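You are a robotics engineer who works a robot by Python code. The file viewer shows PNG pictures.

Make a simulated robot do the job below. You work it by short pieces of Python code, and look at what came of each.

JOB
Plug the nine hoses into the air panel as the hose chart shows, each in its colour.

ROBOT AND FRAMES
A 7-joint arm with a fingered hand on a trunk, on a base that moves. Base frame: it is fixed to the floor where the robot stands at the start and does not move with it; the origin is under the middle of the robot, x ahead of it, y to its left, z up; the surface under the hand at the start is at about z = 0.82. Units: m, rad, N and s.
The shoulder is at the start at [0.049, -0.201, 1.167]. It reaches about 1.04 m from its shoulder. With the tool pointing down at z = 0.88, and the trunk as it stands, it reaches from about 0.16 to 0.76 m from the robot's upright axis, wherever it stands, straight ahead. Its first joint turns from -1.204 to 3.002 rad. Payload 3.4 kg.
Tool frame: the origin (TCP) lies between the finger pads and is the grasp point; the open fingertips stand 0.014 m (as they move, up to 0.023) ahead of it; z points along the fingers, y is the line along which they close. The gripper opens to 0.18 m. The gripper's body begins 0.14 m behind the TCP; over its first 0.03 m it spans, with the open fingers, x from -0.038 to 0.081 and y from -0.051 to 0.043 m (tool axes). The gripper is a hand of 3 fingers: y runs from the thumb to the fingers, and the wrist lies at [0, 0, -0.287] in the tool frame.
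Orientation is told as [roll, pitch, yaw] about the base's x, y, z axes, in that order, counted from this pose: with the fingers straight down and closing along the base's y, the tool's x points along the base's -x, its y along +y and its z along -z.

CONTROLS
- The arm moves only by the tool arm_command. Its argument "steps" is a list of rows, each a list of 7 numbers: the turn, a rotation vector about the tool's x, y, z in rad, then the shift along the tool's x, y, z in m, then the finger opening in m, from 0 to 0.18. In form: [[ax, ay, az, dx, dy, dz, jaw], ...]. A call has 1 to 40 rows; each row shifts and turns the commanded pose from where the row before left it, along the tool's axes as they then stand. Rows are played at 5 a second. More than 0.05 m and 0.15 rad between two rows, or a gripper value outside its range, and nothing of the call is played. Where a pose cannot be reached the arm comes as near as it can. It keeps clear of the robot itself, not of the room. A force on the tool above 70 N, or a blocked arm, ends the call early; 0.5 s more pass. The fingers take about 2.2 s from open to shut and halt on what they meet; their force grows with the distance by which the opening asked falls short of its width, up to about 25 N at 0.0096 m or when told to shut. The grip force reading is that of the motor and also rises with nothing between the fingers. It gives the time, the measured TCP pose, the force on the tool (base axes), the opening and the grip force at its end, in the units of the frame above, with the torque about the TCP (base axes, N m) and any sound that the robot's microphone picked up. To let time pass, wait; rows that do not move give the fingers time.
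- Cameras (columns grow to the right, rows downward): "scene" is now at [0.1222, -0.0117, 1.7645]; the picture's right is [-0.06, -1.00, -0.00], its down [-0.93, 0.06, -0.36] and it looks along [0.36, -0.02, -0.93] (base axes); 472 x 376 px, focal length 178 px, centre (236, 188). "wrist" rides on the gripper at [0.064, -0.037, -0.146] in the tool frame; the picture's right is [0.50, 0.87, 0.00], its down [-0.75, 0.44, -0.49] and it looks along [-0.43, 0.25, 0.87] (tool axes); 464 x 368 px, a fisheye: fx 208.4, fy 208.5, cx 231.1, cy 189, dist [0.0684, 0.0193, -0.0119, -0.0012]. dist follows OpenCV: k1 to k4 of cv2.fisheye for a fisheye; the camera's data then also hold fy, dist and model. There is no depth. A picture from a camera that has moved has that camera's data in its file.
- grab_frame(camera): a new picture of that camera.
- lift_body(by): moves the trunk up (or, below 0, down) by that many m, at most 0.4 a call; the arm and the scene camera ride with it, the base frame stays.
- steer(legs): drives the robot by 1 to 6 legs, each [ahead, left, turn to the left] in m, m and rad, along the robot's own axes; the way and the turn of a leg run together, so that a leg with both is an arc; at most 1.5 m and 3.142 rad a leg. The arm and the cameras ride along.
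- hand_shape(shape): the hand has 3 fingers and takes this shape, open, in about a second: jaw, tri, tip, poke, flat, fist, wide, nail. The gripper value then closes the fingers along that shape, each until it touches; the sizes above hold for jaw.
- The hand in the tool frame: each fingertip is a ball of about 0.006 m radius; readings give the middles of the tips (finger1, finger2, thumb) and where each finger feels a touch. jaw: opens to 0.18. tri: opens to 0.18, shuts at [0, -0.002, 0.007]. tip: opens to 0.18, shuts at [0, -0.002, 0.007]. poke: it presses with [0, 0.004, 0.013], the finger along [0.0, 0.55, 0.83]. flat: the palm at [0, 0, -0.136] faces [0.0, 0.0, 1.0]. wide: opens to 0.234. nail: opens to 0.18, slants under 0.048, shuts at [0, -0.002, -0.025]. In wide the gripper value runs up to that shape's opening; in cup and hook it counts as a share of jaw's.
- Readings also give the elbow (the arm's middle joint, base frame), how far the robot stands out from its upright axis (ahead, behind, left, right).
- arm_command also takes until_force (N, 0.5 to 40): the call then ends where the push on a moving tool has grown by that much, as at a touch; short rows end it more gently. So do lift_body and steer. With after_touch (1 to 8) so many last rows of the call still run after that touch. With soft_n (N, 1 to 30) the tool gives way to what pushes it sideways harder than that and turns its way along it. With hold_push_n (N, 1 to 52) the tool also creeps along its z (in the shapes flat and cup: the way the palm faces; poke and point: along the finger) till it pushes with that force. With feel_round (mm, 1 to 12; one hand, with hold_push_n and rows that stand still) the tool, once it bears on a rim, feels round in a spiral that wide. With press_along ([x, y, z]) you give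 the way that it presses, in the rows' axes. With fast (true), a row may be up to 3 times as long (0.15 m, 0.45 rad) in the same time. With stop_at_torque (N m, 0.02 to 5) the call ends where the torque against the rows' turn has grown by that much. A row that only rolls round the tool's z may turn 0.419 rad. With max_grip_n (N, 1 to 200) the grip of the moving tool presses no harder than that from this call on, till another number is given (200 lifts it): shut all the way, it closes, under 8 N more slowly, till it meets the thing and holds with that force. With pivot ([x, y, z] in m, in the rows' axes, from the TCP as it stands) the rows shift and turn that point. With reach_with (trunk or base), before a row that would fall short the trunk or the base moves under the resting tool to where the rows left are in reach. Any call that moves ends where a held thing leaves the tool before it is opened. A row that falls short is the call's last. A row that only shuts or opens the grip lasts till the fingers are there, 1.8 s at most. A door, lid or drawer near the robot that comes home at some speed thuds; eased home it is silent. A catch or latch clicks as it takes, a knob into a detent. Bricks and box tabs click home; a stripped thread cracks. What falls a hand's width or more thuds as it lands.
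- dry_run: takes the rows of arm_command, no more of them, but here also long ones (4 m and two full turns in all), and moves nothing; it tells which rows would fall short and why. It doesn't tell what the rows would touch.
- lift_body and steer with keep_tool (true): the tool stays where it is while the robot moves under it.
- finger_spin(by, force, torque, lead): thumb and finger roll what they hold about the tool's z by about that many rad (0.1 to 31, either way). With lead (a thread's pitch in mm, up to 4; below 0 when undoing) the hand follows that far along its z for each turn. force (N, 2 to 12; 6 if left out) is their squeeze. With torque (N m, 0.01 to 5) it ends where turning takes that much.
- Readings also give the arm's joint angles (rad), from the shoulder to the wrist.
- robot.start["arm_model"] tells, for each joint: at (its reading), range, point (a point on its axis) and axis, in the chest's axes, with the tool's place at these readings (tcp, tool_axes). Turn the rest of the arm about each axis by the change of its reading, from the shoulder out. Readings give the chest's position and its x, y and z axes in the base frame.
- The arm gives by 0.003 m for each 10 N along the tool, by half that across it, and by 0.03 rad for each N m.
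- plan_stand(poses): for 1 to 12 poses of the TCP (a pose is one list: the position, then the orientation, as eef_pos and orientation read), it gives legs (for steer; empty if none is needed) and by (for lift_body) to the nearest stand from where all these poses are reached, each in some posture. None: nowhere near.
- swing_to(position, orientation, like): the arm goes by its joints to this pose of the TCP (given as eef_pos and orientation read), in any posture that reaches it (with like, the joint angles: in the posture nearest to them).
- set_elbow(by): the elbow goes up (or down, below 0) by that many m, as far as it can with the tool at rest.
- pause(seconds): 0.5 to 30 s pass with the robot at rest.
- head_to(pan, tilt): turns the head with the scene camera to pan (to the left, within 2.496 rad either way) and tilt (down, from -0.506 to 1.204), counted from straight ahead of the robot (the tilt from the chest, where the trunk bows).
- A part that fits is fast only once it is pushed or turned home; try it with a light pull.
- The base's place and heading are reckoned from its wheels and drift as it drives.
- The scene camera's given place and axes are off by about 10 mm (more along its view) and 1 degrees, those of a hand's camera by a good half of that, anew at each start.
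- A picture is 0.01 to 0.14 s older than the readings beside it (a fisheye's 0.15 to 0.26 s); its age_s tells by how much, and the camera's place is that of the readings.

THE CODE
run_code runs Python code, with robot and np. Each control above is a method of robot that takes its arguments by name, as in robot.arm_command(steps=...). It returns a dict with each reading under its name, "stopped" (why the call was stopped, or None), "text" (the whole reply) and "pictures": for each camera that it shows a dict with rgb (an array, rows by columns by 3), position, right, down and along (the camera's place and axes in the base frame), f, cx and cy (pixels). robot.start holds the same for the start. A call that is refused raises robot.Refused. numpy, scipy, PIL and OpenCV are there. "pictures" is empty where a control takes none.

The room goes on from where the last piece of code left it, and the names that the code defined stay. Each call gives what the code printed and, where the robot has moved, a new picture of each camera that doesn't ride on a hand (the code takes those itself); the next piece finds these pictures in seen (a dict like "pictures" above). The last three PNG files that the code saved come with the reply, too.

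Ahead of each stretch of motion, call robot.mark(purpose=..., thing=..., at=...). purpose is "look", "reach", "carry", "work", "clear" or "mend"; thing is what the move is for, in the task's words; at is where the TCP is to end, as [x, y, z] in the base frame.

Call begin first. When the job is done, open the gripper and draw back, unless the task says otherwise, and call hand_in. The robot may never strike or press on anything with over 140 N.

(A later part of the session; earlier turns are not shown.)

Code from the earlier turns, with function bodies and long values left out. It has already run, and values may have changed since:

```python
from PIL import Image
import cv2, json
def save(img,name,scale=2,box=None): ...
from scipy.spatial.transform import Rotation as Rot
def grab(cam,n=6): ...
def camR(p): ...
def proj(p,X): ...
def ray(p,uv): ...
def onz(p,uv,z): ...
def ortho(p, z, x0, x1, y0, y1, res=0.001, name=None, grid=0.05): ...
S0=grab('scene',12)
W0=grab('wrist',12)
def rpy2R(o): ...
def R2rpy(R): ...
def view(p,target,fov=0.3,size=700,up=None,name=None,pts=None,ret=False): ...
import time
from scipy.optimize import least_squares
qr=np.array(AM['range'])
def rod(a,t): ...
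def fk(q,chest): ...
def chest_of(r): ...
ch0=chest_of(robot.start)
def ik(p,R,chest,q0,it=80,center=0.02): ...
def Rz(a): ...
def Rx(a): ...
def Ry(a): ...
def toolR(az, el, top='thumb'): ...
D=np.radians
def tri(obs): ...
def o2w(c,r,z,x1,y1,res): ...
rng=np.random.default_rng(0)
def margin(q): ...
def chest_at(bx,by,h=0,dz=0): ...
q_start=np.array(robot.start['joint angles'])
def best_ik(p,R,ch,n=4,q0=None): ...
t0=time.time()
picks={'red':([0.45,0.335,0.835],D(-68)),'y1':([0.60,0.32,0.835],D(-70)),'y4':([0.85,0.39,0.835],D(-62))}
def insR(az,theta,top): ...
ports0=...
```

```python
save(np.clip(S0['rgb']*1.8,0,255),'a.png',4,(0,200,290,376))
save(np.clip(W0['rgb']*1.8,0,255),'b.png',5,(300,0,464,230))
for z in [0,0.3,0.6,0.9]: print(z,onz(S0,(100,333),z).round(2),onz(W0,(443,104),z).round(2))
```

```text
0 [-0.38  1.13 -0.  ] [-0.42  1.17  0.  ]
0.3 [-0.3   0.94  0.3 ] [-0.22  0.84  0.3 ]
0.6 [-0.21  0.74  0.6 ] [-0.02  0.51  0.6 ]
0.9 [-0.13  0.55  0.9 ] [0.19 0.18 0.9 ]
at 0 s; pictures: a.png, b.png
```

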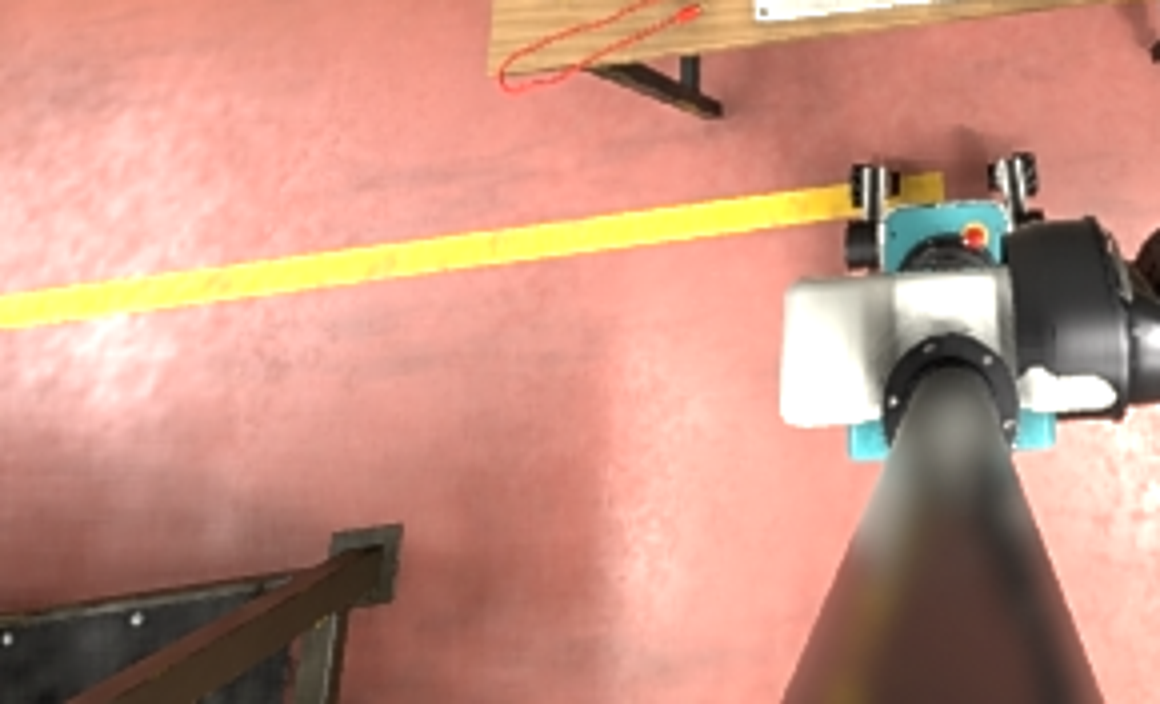

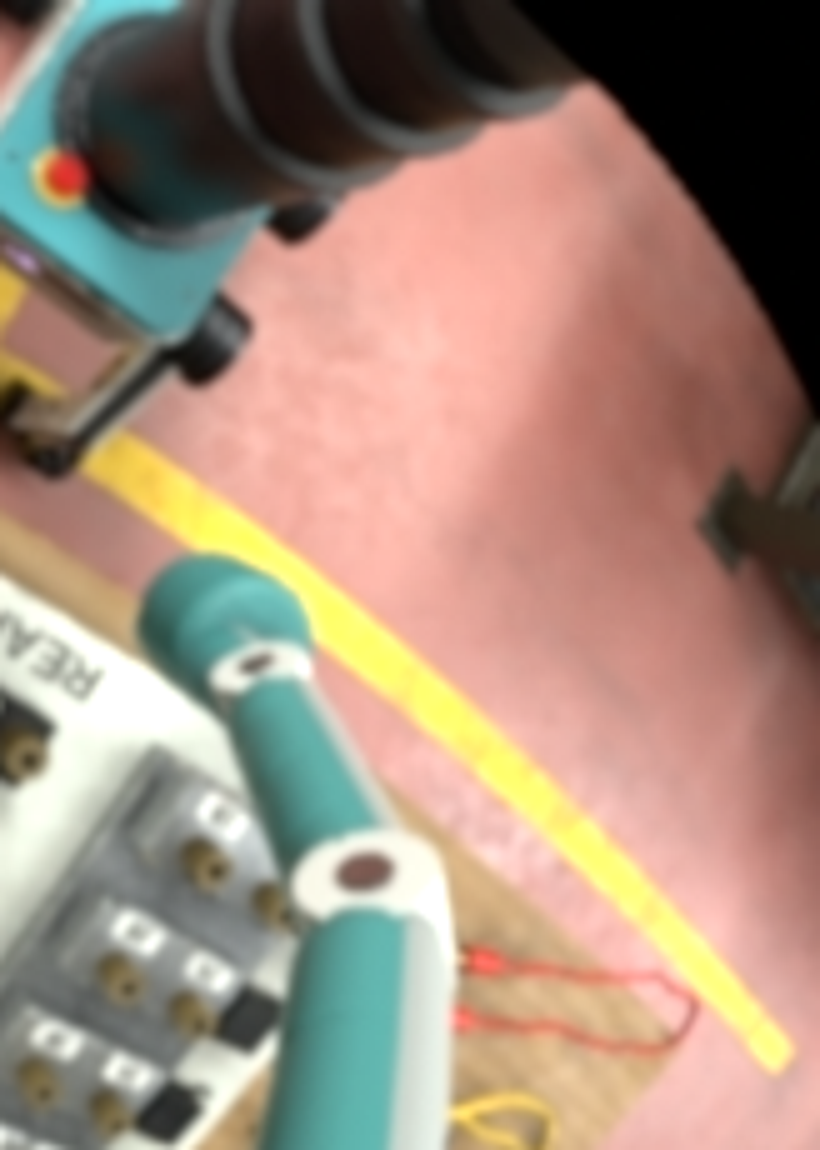

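```python
LAST=robot.start
def show(r,keys=('stopped','clock','eef_pos','orientation','contact_force','wrist_torque','gripper_width','grasp_force','fingertips','joint angles')):
    print({k:r.get(k) for k in keys})
    for k in r:
        if k not in robot.start and k!='pictures': print(' ',k,':',r[k])
def pose(r=None):
    r=r or LAST; return np.array(r['eef_pos'],float),rpy2R(r['orientation'])
VIEWS=[]
def snap(tag='',n=8):
    p=grab('wrist',n); p['tool']=pose(); p['tag']=tag; p['base']=LAST['robot x, y, heading']; p['tips']=np.array(LAST['fingertips']); VIEWS.append(p); return p
W0['tool']=pose(robot.start); W0['tips']=np.array(robot.start['fingertips'])
robot.mark(purpose='reach',thing='red hose',at=[0.53,0.195,1.118])
LAST=robot.steer(legs=[[0.04,0.38,0]]); print(LAST['text'])
W1=snap('stand1'); S1=grab('scene',10)
save(np.clip(W1['rgb']*1.3,0,255),'w.png',2.5)
ortho(W1,0.828,0.28,0.95,0.0,0.72,0.0007,'c.png');
ortho(W1,0.885,0.40,0.80,-0.05,0.24,0.0004,'a.png');
```

```text
clock: 3.0
eef_pos: [0.528, 0.1892, 1.1184]
orientation: [0.001, 0.002, 0.0]
contact_force: [0.3, 0.2, 0.9]
wrist_torque: [-0.04, -0.02, -0.02]
gripper_width: 0.1796
grasp_force: 0.0
shape: jaw
fingertips: [[0.0831, 0.0481, 0.0072], [-0.0825, 0.0481, 0.0075], [0.0005, -0.0957, 0.0077]]
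joint angles: [1.93, 0.805, -1.295, 1.66, -1.33, 2.012, 2.505]
elbow: [0.3605, -0.0812, 1.2514]
trunk travel left (down, up): [-0.275, 0.267]
robot x, y, heading: [0.0363, 0.375, 0.0]
stands out: [0.6, 0.268, 0.252, 0.543]
chest position: [0.0701, 0.3705, 1.1684]
chest axes: [[0.9951, -0.0007, -0.0992], [0.0012, 1.0, 0.0043], [0.0992, -0.0044, 0.9951]]
head pan, tilt: [-0.065, 1.201]
at 3 s; pictures: scene, w.png, c.png, a.png
```

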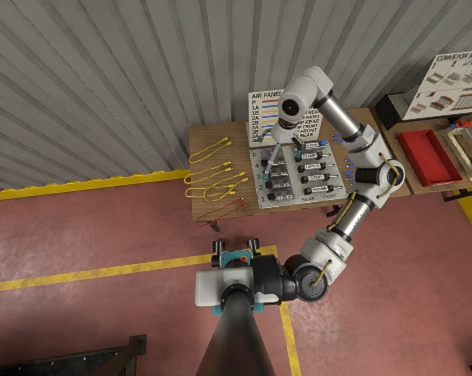

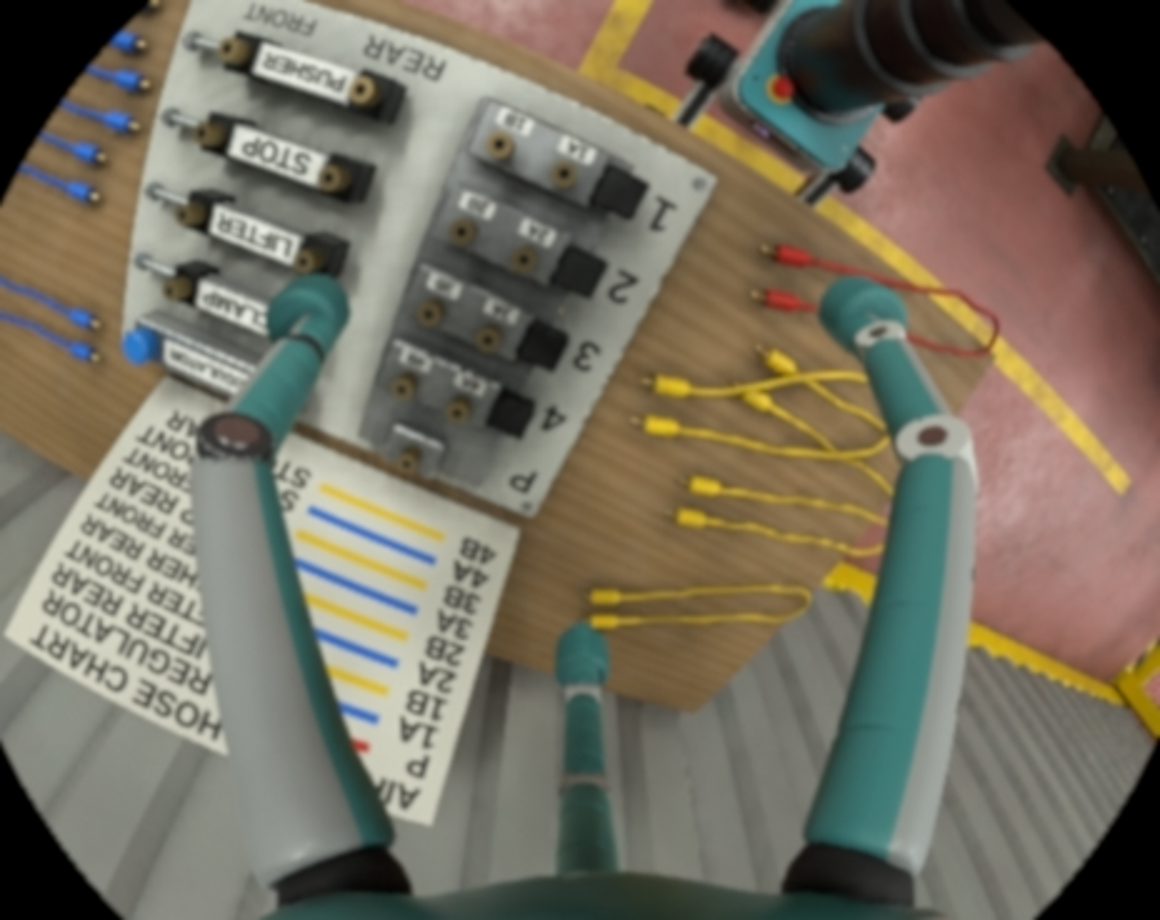

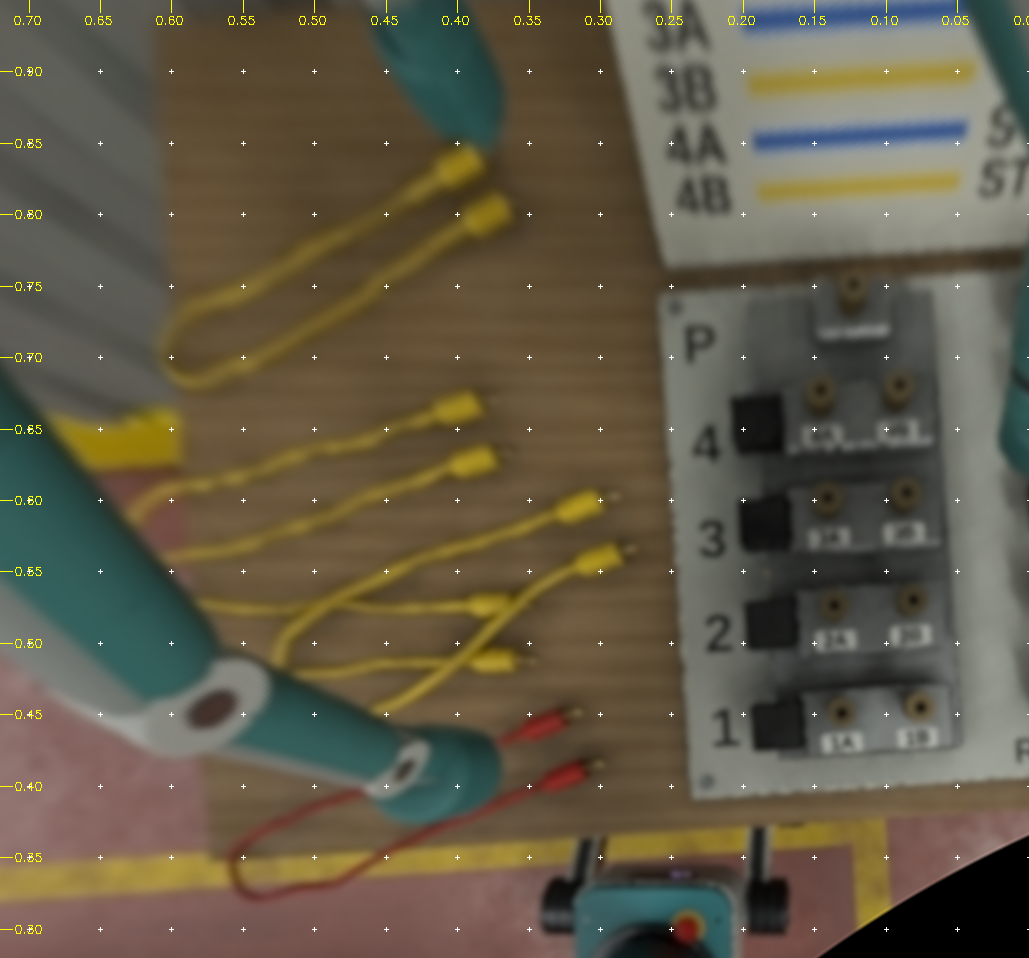

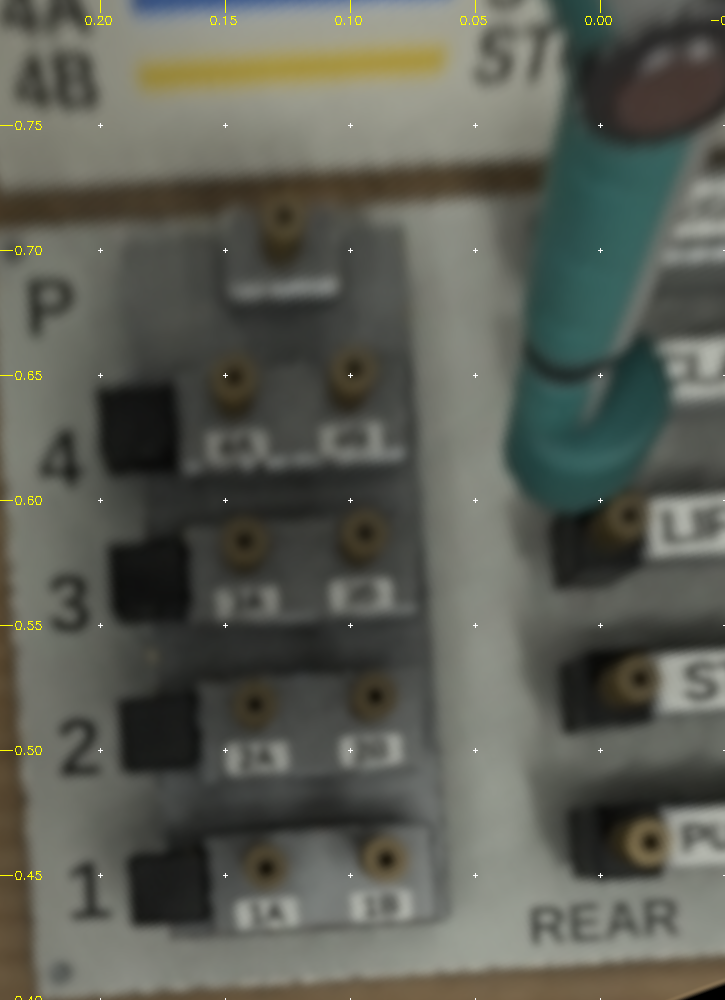

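```python
from scipy.interpolate import CubicSpline, PchipInterpolator
from scipy.spatial.transform import RotationSpline
JAW=0.18
def plan(wps,jaw=None,vmax=0.04,wmax=0.12,start=None,jaw_span=(0,1),ease=True,nmin=1):
    """wps: list of (p,R); smooth path from the present pose; gives rows and poses"""
    p0,Rr0=start or pose()
    Ps=[p0]+[np.array(w[0],float) for w in wps]; Rs=[Rr0]+[w[1] for w in wps]
    seg=[max(np.linalg.norm(Ps[i+1]-Ps[i])/vmax,np.linalg.norm(Rot.from_matrix(Rs[i].T@Rs[i+1]).as_rotvec())/wmax,1e-3) for i in range(len(wps))]
    s=np.r_[0,np.cumsum(seg)]
    fp=PchipInterpolator(s,np.array(Ps),axis=0)
    rv=[np.zeros(3)]
    # orientation: piecewise slerp, smoothed
    from scipy.spatial.transform import Slerp
    fr=Slerp(s,Rot.from_matrix(np.array(Rs)))
    ss=np.linspace(0,s[-1],600); PP=fp(ss); RR=fr(ss)
    c=np.maximum(np.linalg.norm(np.diff(PP,axis=0),axis=1)/vmax,(RR[:-1].inv()*RR[1:]).magnitude()/wmax)+1e-9
    c=np.r_[0,np.cumsum(c)]; L=c[-1]
    n=max(nmin,int(np.ceil(L)))
    if ease and n>=3:
        n+=2
        w=np.ones(n); w[0]=w[-1]=0.35; 
        if n>4: w[1]=w[-2]=0.75
        while L*w.max()/w.sum()>1.0: w=np.insert(w,len(w)//2,1.0)
    else: w=np.ones(n)
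    u=np.cumsum(w)/w.sum()*L; si=np.clip(np.interp(u,c,ss),0,s[-1])
    poses=[(fp(x),fr(x).as_matrix()) for x in si]
    j1=JAW if jaw is None else jaw
    rows=[];p,R=p0,Rr0
    for i,(pn,Rn) in enumerate(poses):
        t=np.clip(((i+1)/len(poses)-jaw_span[0])/(jaw_span[1]-jaw_span[0]),0,1)
        rows.append([*Rot.from_matrix(R.T@Rn).as_rotvec(),*(R.T@(pn-p)),JAW+(j1-JAW)*t]); p,R=pn,Rn
    return [[float(v) for v in r] for r in rows],poses
def simq(poses,q=None,ch=None):
    q=np.array(LAST['joint angles']) if q is None else q; ch=ch or chest_of(LAST); out=[]
    for p,R in poses:
        q,e=ik(p,R,ch,q,16); out.append((q,e))
    return out
def run(rows,quiet=False,**kw):
    global LAST,JAW
    for i in range(0,len(rows),40):
        LAST=robot.arm_command(steps=rows[i:i+40],**kw); JAW=rows[i:i+40][-1][6]
        if LAST['stopped']: break
    if not quiet: print('\n'.join(l for l in LAST['text'].split('\n') if not l.startswith(('elbow','trunk','robot x','stands','chest','head','shape'))))
    return LAST
def err(p,R):
    pm,Rm=pose(); return ((pm-p)*1000).round(1),np.degrees(Rot.from_matrix(Rm@R.T).as_rotvec()).round(2)
az=D(-68.5); Rg=toolR(az,D(45),'f1'); h=np.array([np.cos(az),np.sin(az),0])
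pg=np.array([0.444,0.338,0.835])
pw=pg-0.06*h+[0,0,0.12]
rows,poses=plan([(pw,Rg)],jaw=0.05)
print(len(rows)); 
for q,e in simq(poses)[::3]: print(q.round(2),round(e,4))
print(robot.dry_run(steps=rows)['text'])
```

```text
24
[ 2.02  0.82 -1.45  1.65 -1.28  1.94  2.43] 0.0
[ 2.18  0.71 -1.74  1.65 -1.16  1.86  2.18] 0.0
[ 2.23  0.57 -1.88  1.65 -1.11  1.83  1.93] 0.0
[ 2.24  0.42 -1.96  1.65 -1.09  1.82  1.7 ] 0.0
[ 2.24  0.26 -2.    1.66 -1.1   1.81  1.48] 0.0
[ 2.24  0.11 -2.03  1.67 -1.12  1.8   1.27] 0.0
[ 2.23 -0.04 -2.04  1.69 -1.16  1.78  1.06] 0.0
[ 2.22 -0.18 -2.03  1.71 -1.21  1.76  0.86] 0.0
every row is in reach
fingertips at the last pose, as now bent (base frame): [[0.446, 0.327, 1.019], [0.332, 0.391, 0.918], [0.487, 0.452, 0.918]]
at 3 s; pictures: scene
```

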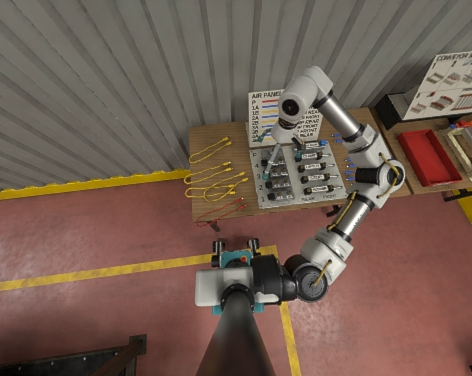

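```python
robot.mark(purpose='reach',thing='red hose, first plug',at=[float(v) for v in pg])
run(rows); print(err(pw,Rg))
W2=snap('red1 pre')
save(np.clip(W2['rgb']*1.3,0,255),'w.png',2.5)
ortho(W2,0.828,0.35,0.65,0.2,0.5,0.0003,'c.png');
```

```text
clock: 8.9
eef_pos: [0.4199, 0.3948, 0.9564]
orientation: [0.466, 0.658, 2.637]
contact_force: [0.2, -0.6, 0.6]
wrist_torque: [0.0, 0.02, 0.0]
gripper_width: 0.0504
grasp_force: 0.0
fingertips: [[0.0264, 0.0154, 0.0075], [-0.0271, 0.0155, 0.0071], [0.0002, -0.031, 0.0065]]
joint angles: [2.211, -0.222, -2.004, 1.723, -1.241, 1.77, 0.803]
joints allow a turn about the tool's z of: [2.269, -3.84]
(array([-2.1,  1. ,  1.4]), array([-0.06,  0.1 ,  0.27]))
at 9 s; pictures: scene, w.png, c.png
```

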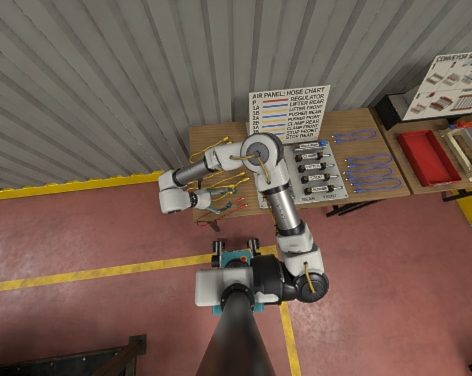

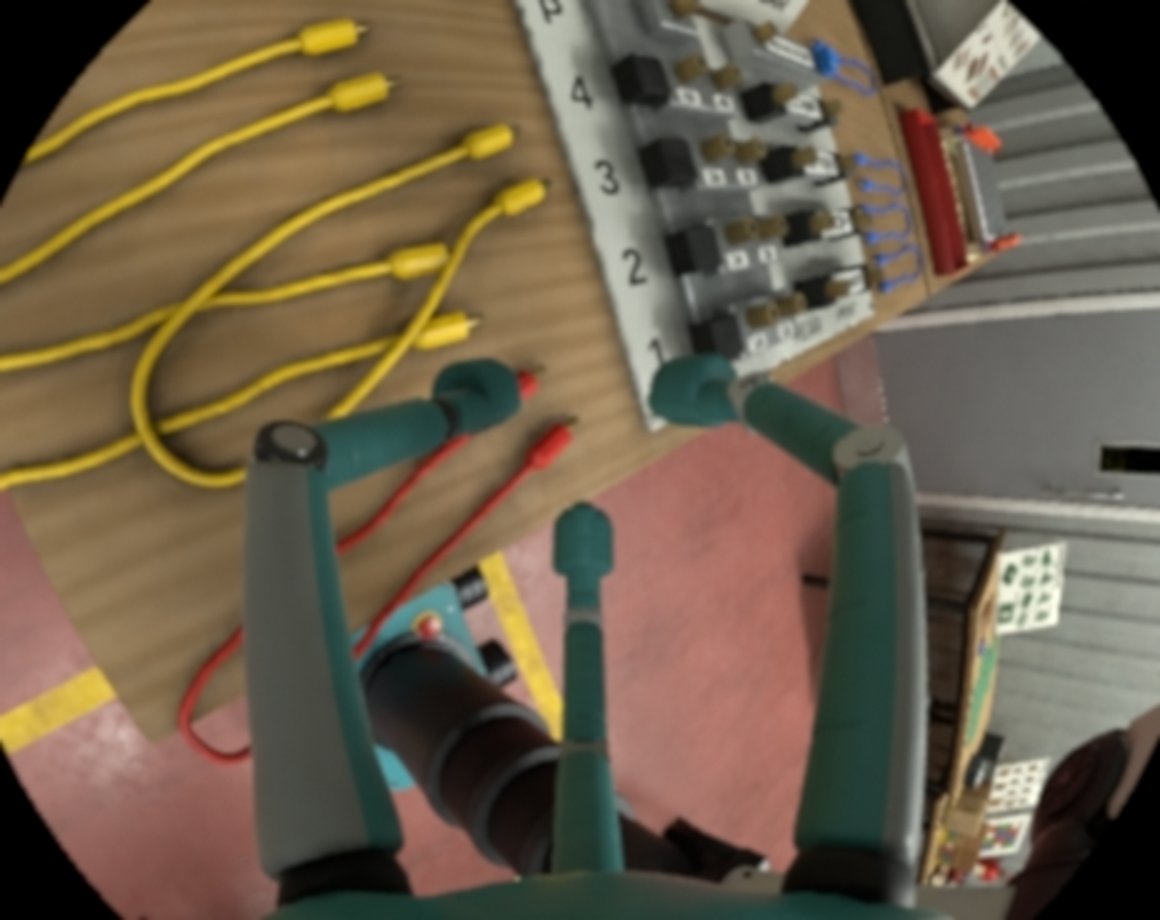

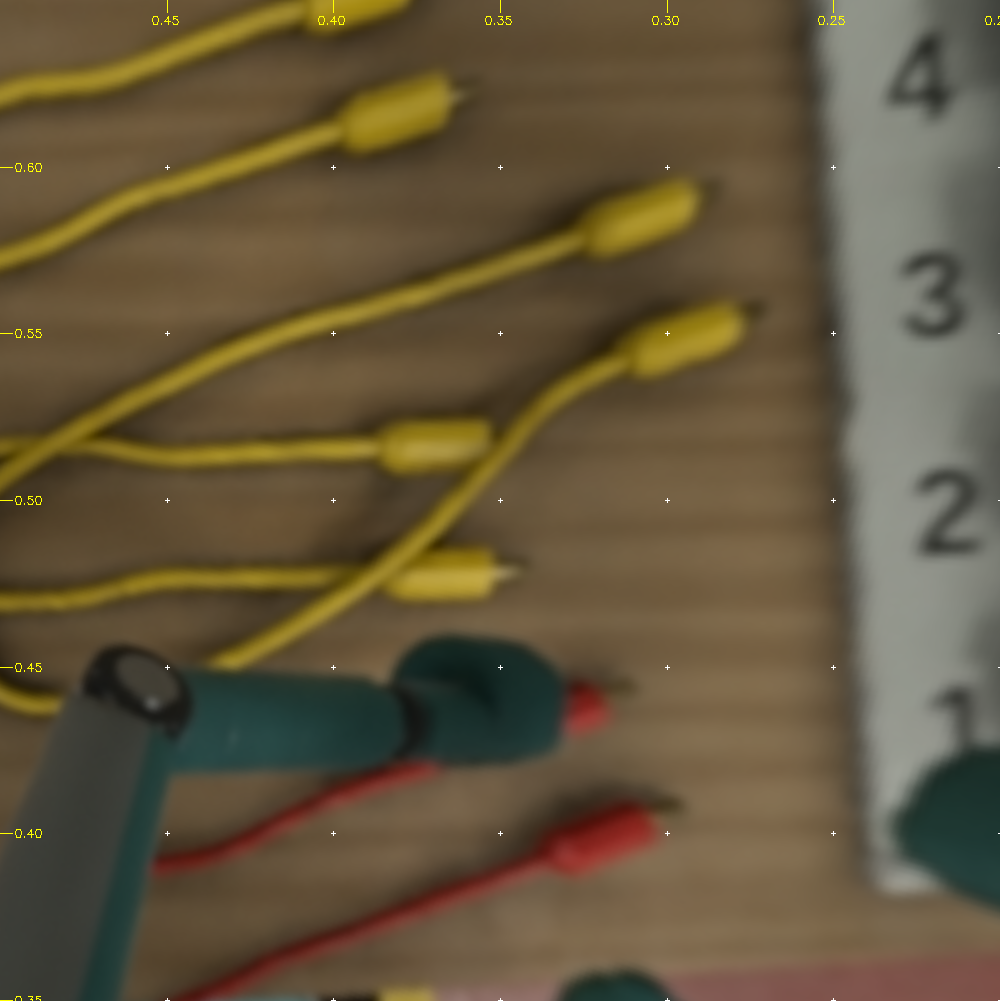

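```python
def bright(p,g=1.6,gam=0.8):
    q=dict(p); q['rgb']=np.clip((np.asarray(p['rgb'])/255.)**gam*g*255*0.85,0,255); return q
def tipsW(p): T,R=p['tool']; return [T+R@t for t in p['tips']]
T,R=W2['tool']
view(bright(W2),T,0.8,1000,pts=[(t,0.006) for t in tipsW(W2)]+[(T,0.001)],name='a.png')
view(bright(W2,1.2),[0.5,0.36,0.828],0.45,900,up=[1,0,0],name='b.png')
print(R.T@(W2['position']-T), (camR(W2)@R).round(4))
T0,R0_=W1['tool']; print(R0_.T@(W1['position']-T0), (camR(W1)@R0_).round(4))
```

```text
[ 0.06381903 -0.03686863 -0.14172627] [[ 4.974e-01  8.675e-01  1.000e-04]
 [-7.540e-01  4.323e-01 -4.945e-01]
 [-4.291e-01  2.459e-01  8.691e-01]]
[ 0.06428847 -0.03785581 -0.14420964] [[ 0.499   0.8667  0.0011]
 [-0.7538  0.4346 -0.4928]
 [-0.4275  0.245   0.8702]]
at 9 s; pictures: a.png, b.png
```

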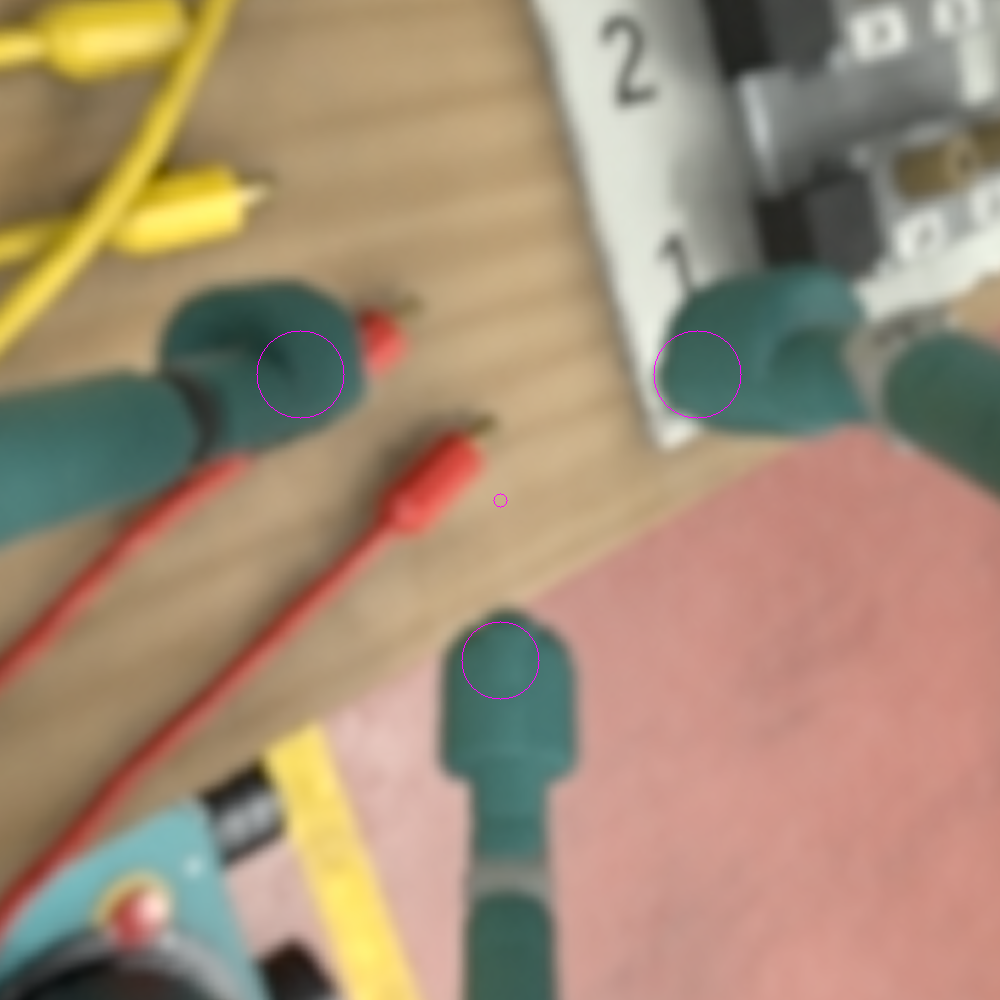

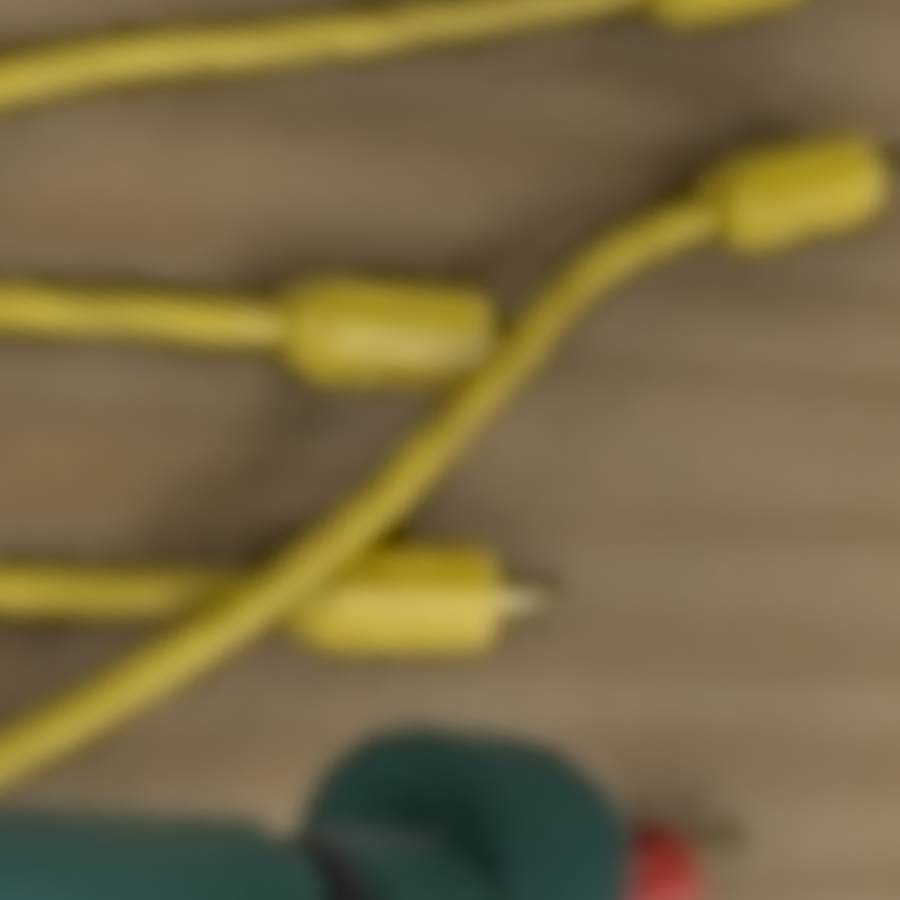

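```python
ortho(bright(W2,1.3),0.885,0.38,0.80,-0.22,0.27,0.0004,'a.png');
ortho(bright(W1,1.3),0.885,0.38,0.80,-0.22,0.27,0.0004,'b.png');
ortho(bright(W0,1.4),0.885,0.38,0.80,-0.22,0.27,0.0004,'c.png');
```

```text
at 9 s; pictures: a.png, b.png, c.png
```

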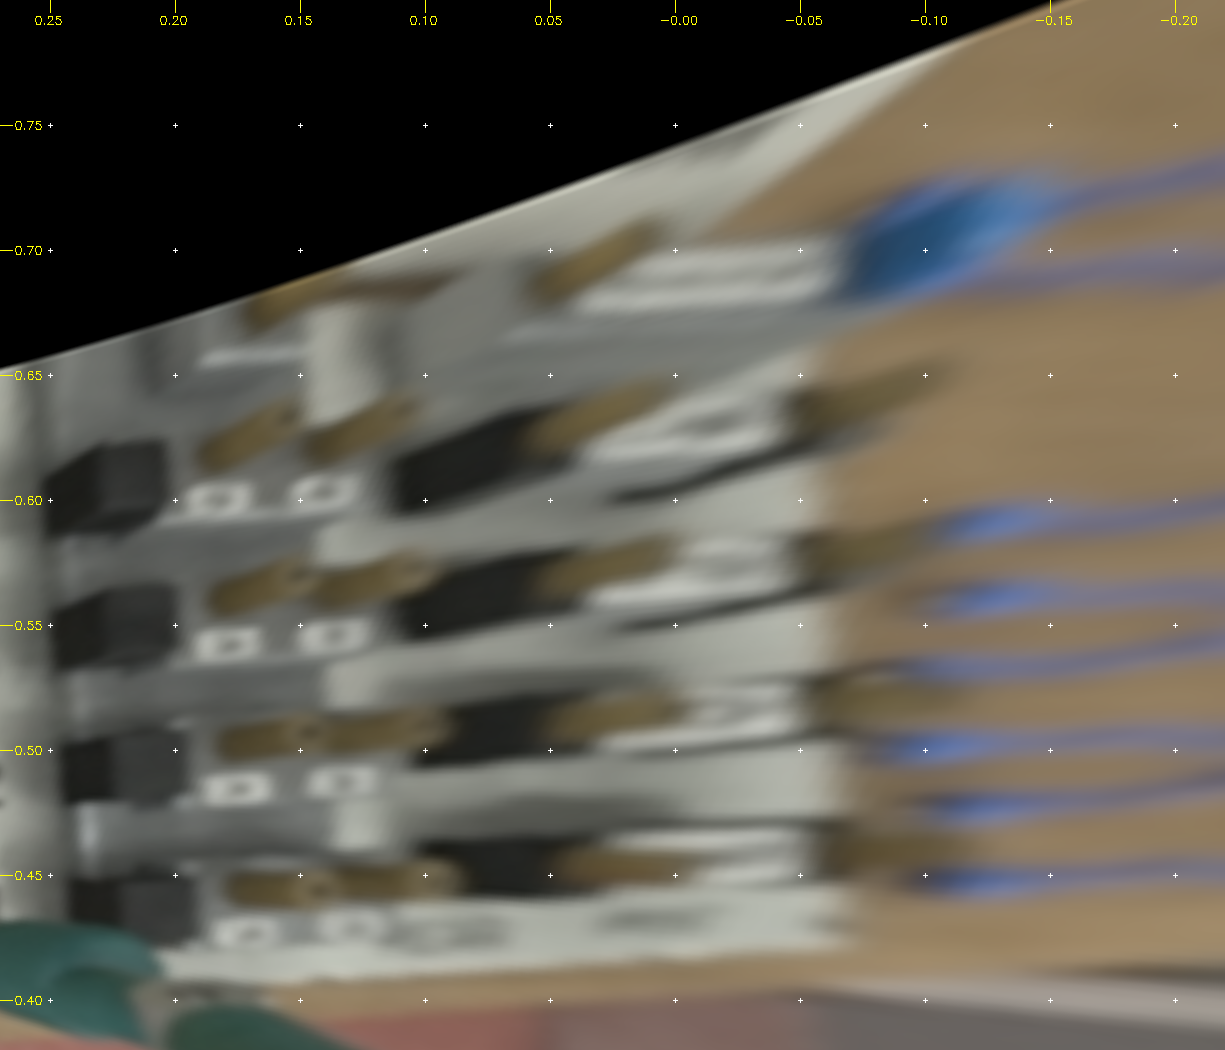

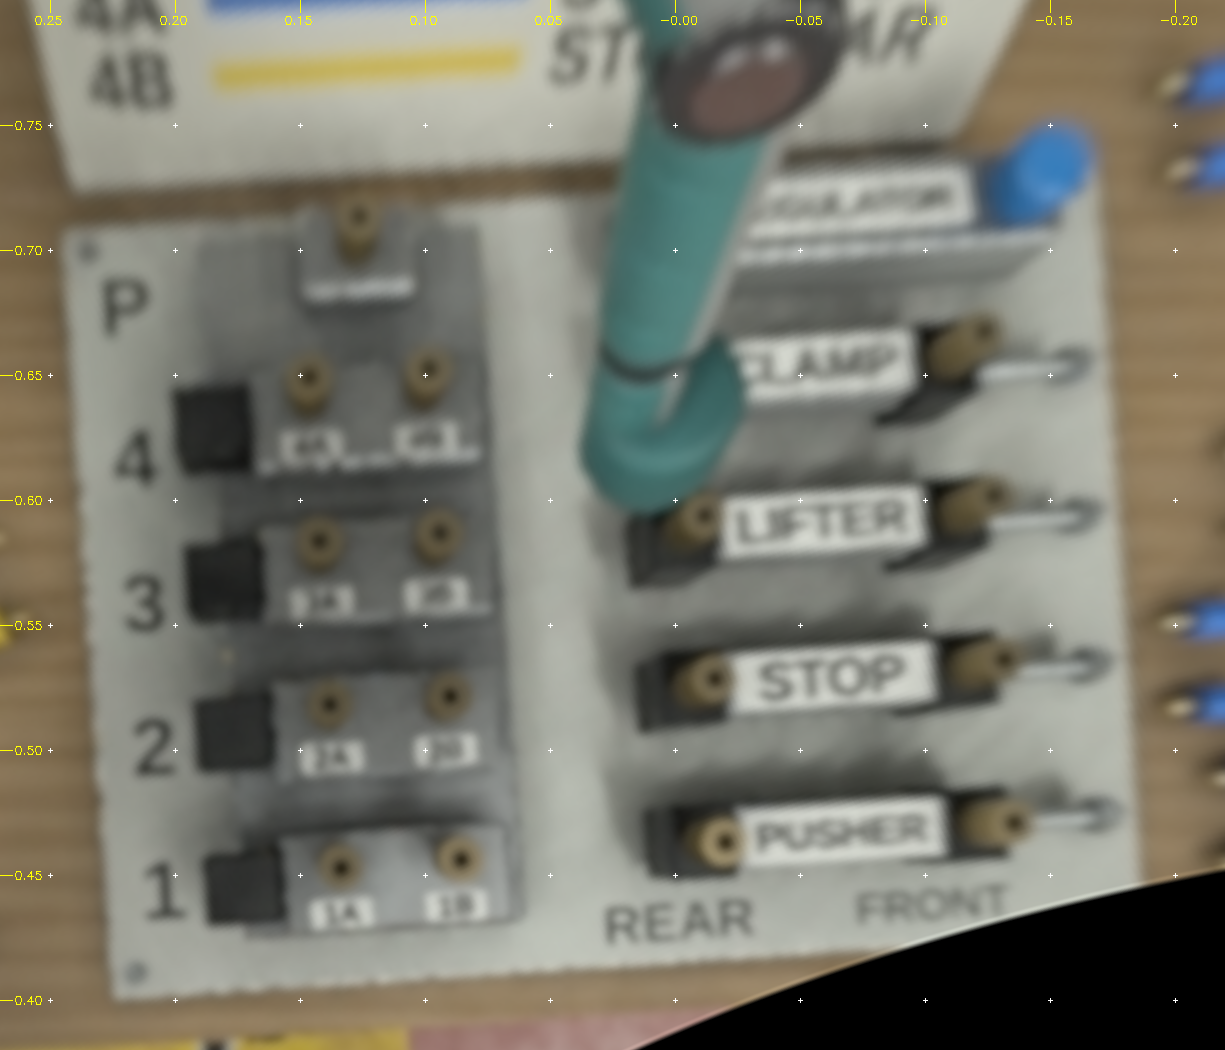

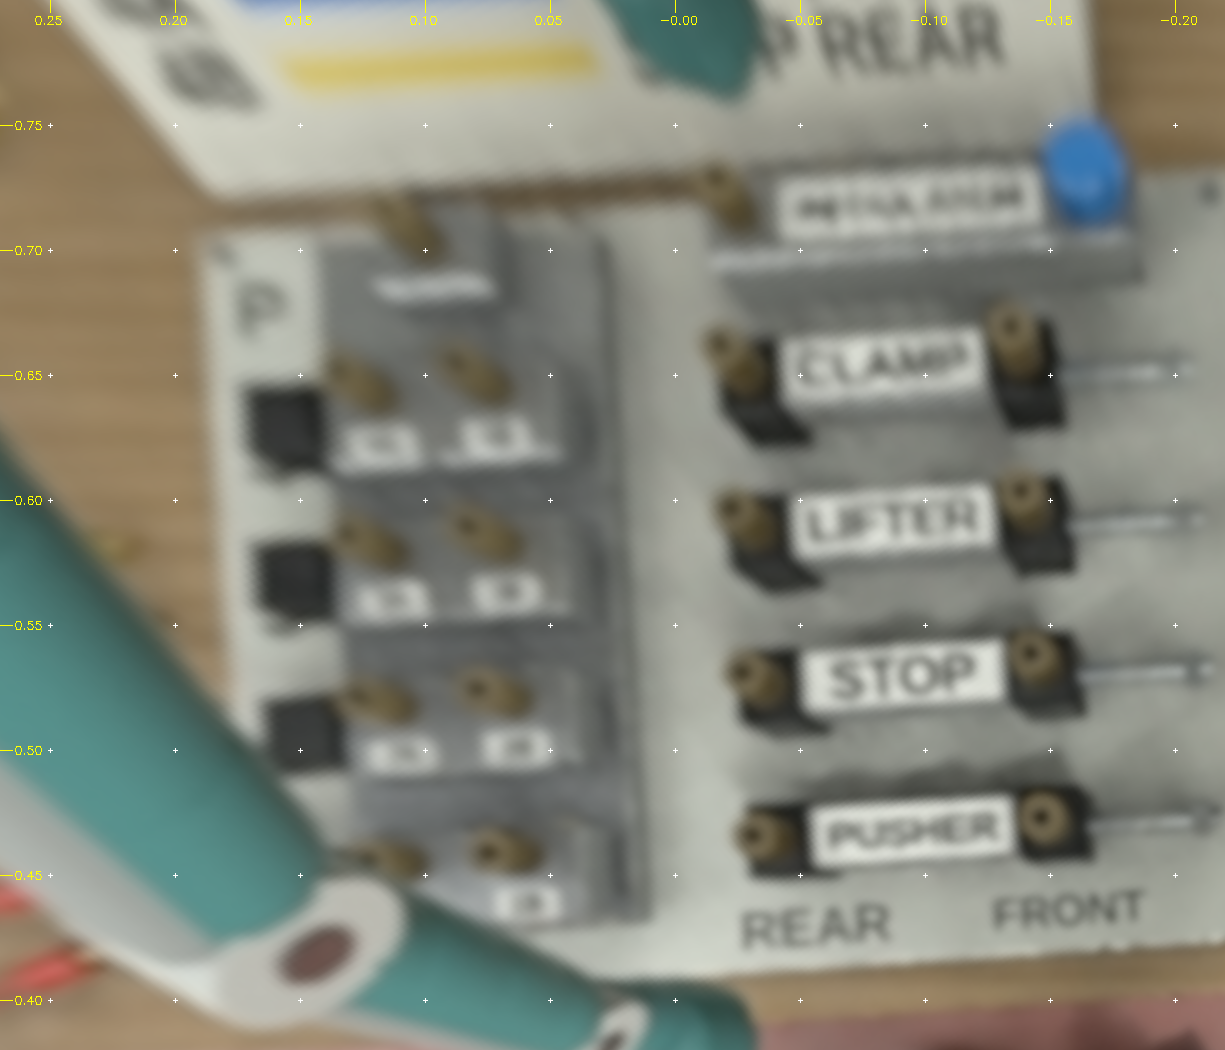

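```python
from scipy.ndimage import gaussian_filter, map_coordinates
CAL=np.zeros(6)   # wrist camera offset, in the camera's own axes: shift, turn
def cal(p,c=None,extra=None):
    c=CAL if c is None else c
    q=dict(p); Rc=camR(p).T; u,s,vt=np.linalg.svd(Rc); Rc=u@vt
    pos=np.asarray(p['position'])+Rc@c[:3]; Rn=Rc@Rot.from_rotvec(c[3:6]).as_matrix()
    if extra is not None:
        Re=Rot.from_rotvec(extra[3:6]).as_matrix(); pos=pos+extra[:3]; Rn=Re@Rn
    q['position']=pos; q['right'],q['down'],q['along']=Rn.T; return q
def colmap(p,col):
    im=np.asarray(p['rgb'],np.float32); r,g,b=im[...,0],im[...,1],im[...,2]; m=im.max(-1)+8
    if col=='y': s=(np.minimum(r,g)-b)/m; lo,hi=0.30,0.62
    if col=='r': s=(r-g)/m; lo,hi=0.22,0.62
    if col=='b': s=(b-r)/m; lo,hi=-0.25,0.5
    teal=((g-r)/m>0.12)&((b-g)/m<0.10)
    return np.clip((s-lo)/(hi-lo),0,1),teal
BL,BR,PINL=0.028,0.0075,0.013
def frame(d):
    a=np.cross(d,[0,0,1.]) if abs(d[2])<0.9 else np.cross(d,[1.,0,0]); a/=np.linalg.norm(a); return a,np.cross(d,a)
def cyl_hull(p,c0,c1,r0,r1=None):
    r1=r0 if r1 is None else r1; d=(c1-c0)/np.linalg.norm(c1-c0); a,b=frame(d); t=np.linspace(0,2*np.pi,24,endpoint=False)
    ring=np.outer(np.cos(t),a)+np.outer(np.sin(t),b)
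    return cv2.convexHull(proj(p,np.vstack([c0+r0*ring,c1+r1*ring])).astype(np.float32))[:,0]
def plug_polys(p,c,d,L=None,r=None):
    L=L or BL; r=r or BR
    return [cyl_hull(p,c-d*L/2,c+d*L/2,r),cyl_hull(p,c-d*(L/2+0.005),c-d*L/2,0.003,r*0.8),cyl_hull(p,c-d*(L/2+0.018),c-d*L/2,0.003)]
def raster(polys,box,ss=6,sig=1.1):
    u0,v0,u1,v1=box; im=np.zeros(((v1-v0)*ss,(u1-u0)*ss),np.uint8)
    for P in polys: cv2.fillConvexPoly(im,np.round((((P-[u0,v0])+0.5)*ss-0.5)*16).astype(np.int32),255,cv2.LINE_AA,4)
    im=cv2.resize(im.astype(np.float32)/255,(u1-u0,v1-v0),interpolation=cv2.INTER_AREA)
    return gaussian_filter(im,sig)
def dirv(az,el=0): return np.array([np.cos(az)*np.cos(el),np.sin(az)*np.cos(el),np.sin(el)])
def fit_generic(ps,col,make,x0,scale,prior=None,pad=5,rounds=2):
    x=np.array(x0,float); scale=np.array(scale,float)
    for rd in range(rounds):
        data=[]
        for p in ps:
            c,d,L,r=make(x); P=np.vstack([cyl_hull(p,c-d*(L/2+0.008),c+d*L/2,r)])
            pd=pad+(3 if rd==0 else 0)
            box=[max(0,int(P[:,0].min())-pd),max(0,int(P[:,1].min())-pd),min(464,int(P[:,0].max())+pd+1),min(368,int(P[:,1].max())+pd+1)]
            if box[2]-box[0]<4 or box[3]-box[1]<4: continue
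            A,teal=colmap(p,col); teal=cv2.dilate(teal.astype(np.uint8),np.ones((5,5),np.uint8))>0
            roi=cv2.dilate((raster([P],box,2,0.1)>0.3).astype(np.uint8),cv2.getStructuringElement(cv2.MORPH_ELLIPSE,(2*pd-1,2*pd-1)))>0
            sl=np.s_[box[1]:box[3],box[0]:box[2]]; data.append((p,box,A[sl],roi&~teal[sl]))
        def res(z):
            xx=x+z*scale; c,d,L,r=make(xx)
            out=[((raster(plug_polys(p,c,d,L,r),box)-A)*w).ravel() for p,box,A,w in data]
            if prior is not None: out.append(prior(xx))
            return np.concatenate(out)
        def jac(z):
            return np.array([(res(z+0.4*e)-res(z-0.4*e))/0.8 for e in np.eye(len(z))]).T
        s=least_squares(res,np.zeros(len(x)),jac=jac,loss='soft_l1',f_scale=0.3,max_nfev=25); x=x+s.x*scale
    return x,s.cost
ZP=0.828
def fit_flat(ps,col,c0,az0,z=None,size=False):
    z=ZP if z is None else z
    if size: return fit_generic(ps,col,lambda x:(np.array([x[0],x[1],z]),dirv(x[2]),x[3],x[4]),[c0[0],c0[1],az0,BL,BR],[1e-3,1e-3,0.05,1e-3,5e-4])
    return fit_generic(ps,col,lambda x:(np.array([x[0],x[1],z]),dirv(x[2]),BL,BR),[c0[0],c0[1],az0],[1e-3,1e-3,0.05])
def overlay(p,plugs=(),target=None,fov=0.35,size=450,pts=None,up=None,g=1.3):
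    q=view(bright(p,g),plugs[0][0] if target is None else target,fov,size,up=up,pts=pts,ret=True); im=q['rgb']
    for c,d in plugs:
        for P in [cyl_hull(q,c-d*BL/2,c+d*BL/2,BR),cyl_hull(q,c+d*BL/2,c+d*(BL/2+PINL),0.002)]:
            cv2.polylines(im,[np.round(P*16).astype(np.int32)],True,(0,255,0),1,cv2.LINE_AA,4)
    return im
init={'r2':('r',(0.408,0.324),(0.398,0.319),-68),'ya':('y',(0.625,0.388),(0.617,0.381),-72),'yb':('y',(0.595,0.315),(0.585,0.308),-72),'yc':('y',(0.558,0.303),(0.547,0.294),-72),'yd':('y',(0.665,0.399),(0.655,0.393),-72)}
OBS=[]; ims=[]
for k,(col,a,b,azd) in init.items():
    row=[]
    for vi,(p,c0) in {1:(W1,a),2:(W2,b)}.items():
        x,cst=fit_flat([p],col,c0,D(azd),size=True); c=np.array([x[0],x[1],ZP]); print(k,vi,x.round(4),round(cst,2))
        OBS.append((vi,k,proj(p,c),0.3)); row.append(overlay(p,[(c,dirv(x[2]))],fov=0.22,size=260))
    ims.append(np.vstack(row))
Image.fromarray(np.hstack(ims)).save('a.png')
```

```text
r2 1 [ 0.4068  0.3247 -1.187   0.0253  0.0075] 0.8
r2 2 [ 0.3991  0.3211 -1.1946  0.0264  0.0072] 0.83
ya 1 [ 0.6267  0.3891 -1.2728  0.0291  0.0078] 0.91
ya 2 [ 0.6154  0.3827 -1.2985  0.0268  0.008 ] 2.17
yb 1 [ 0.5956  0.3145 -1.227   0.0285  0.0081] 0.71
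yb 2 [ 0.5839  0.3114 -1.2594  0.0287  0.0076] 2.4
yc 1 [ 0.5586  0.3009 -1.22    0.0283  0.0078] 0.7
yc 2 [ 0.5476  0.2992 -1.2077  0.031   0.0076] 3.53
yd 1 [ 0.6641  0.3996 -1.2639  0.0279  0.0078] 0.63
yd 2 [ 0.652   0.3934 -1.2949  0.0271  0.0081] 2.1
at 9 s; pictures: a.png
```

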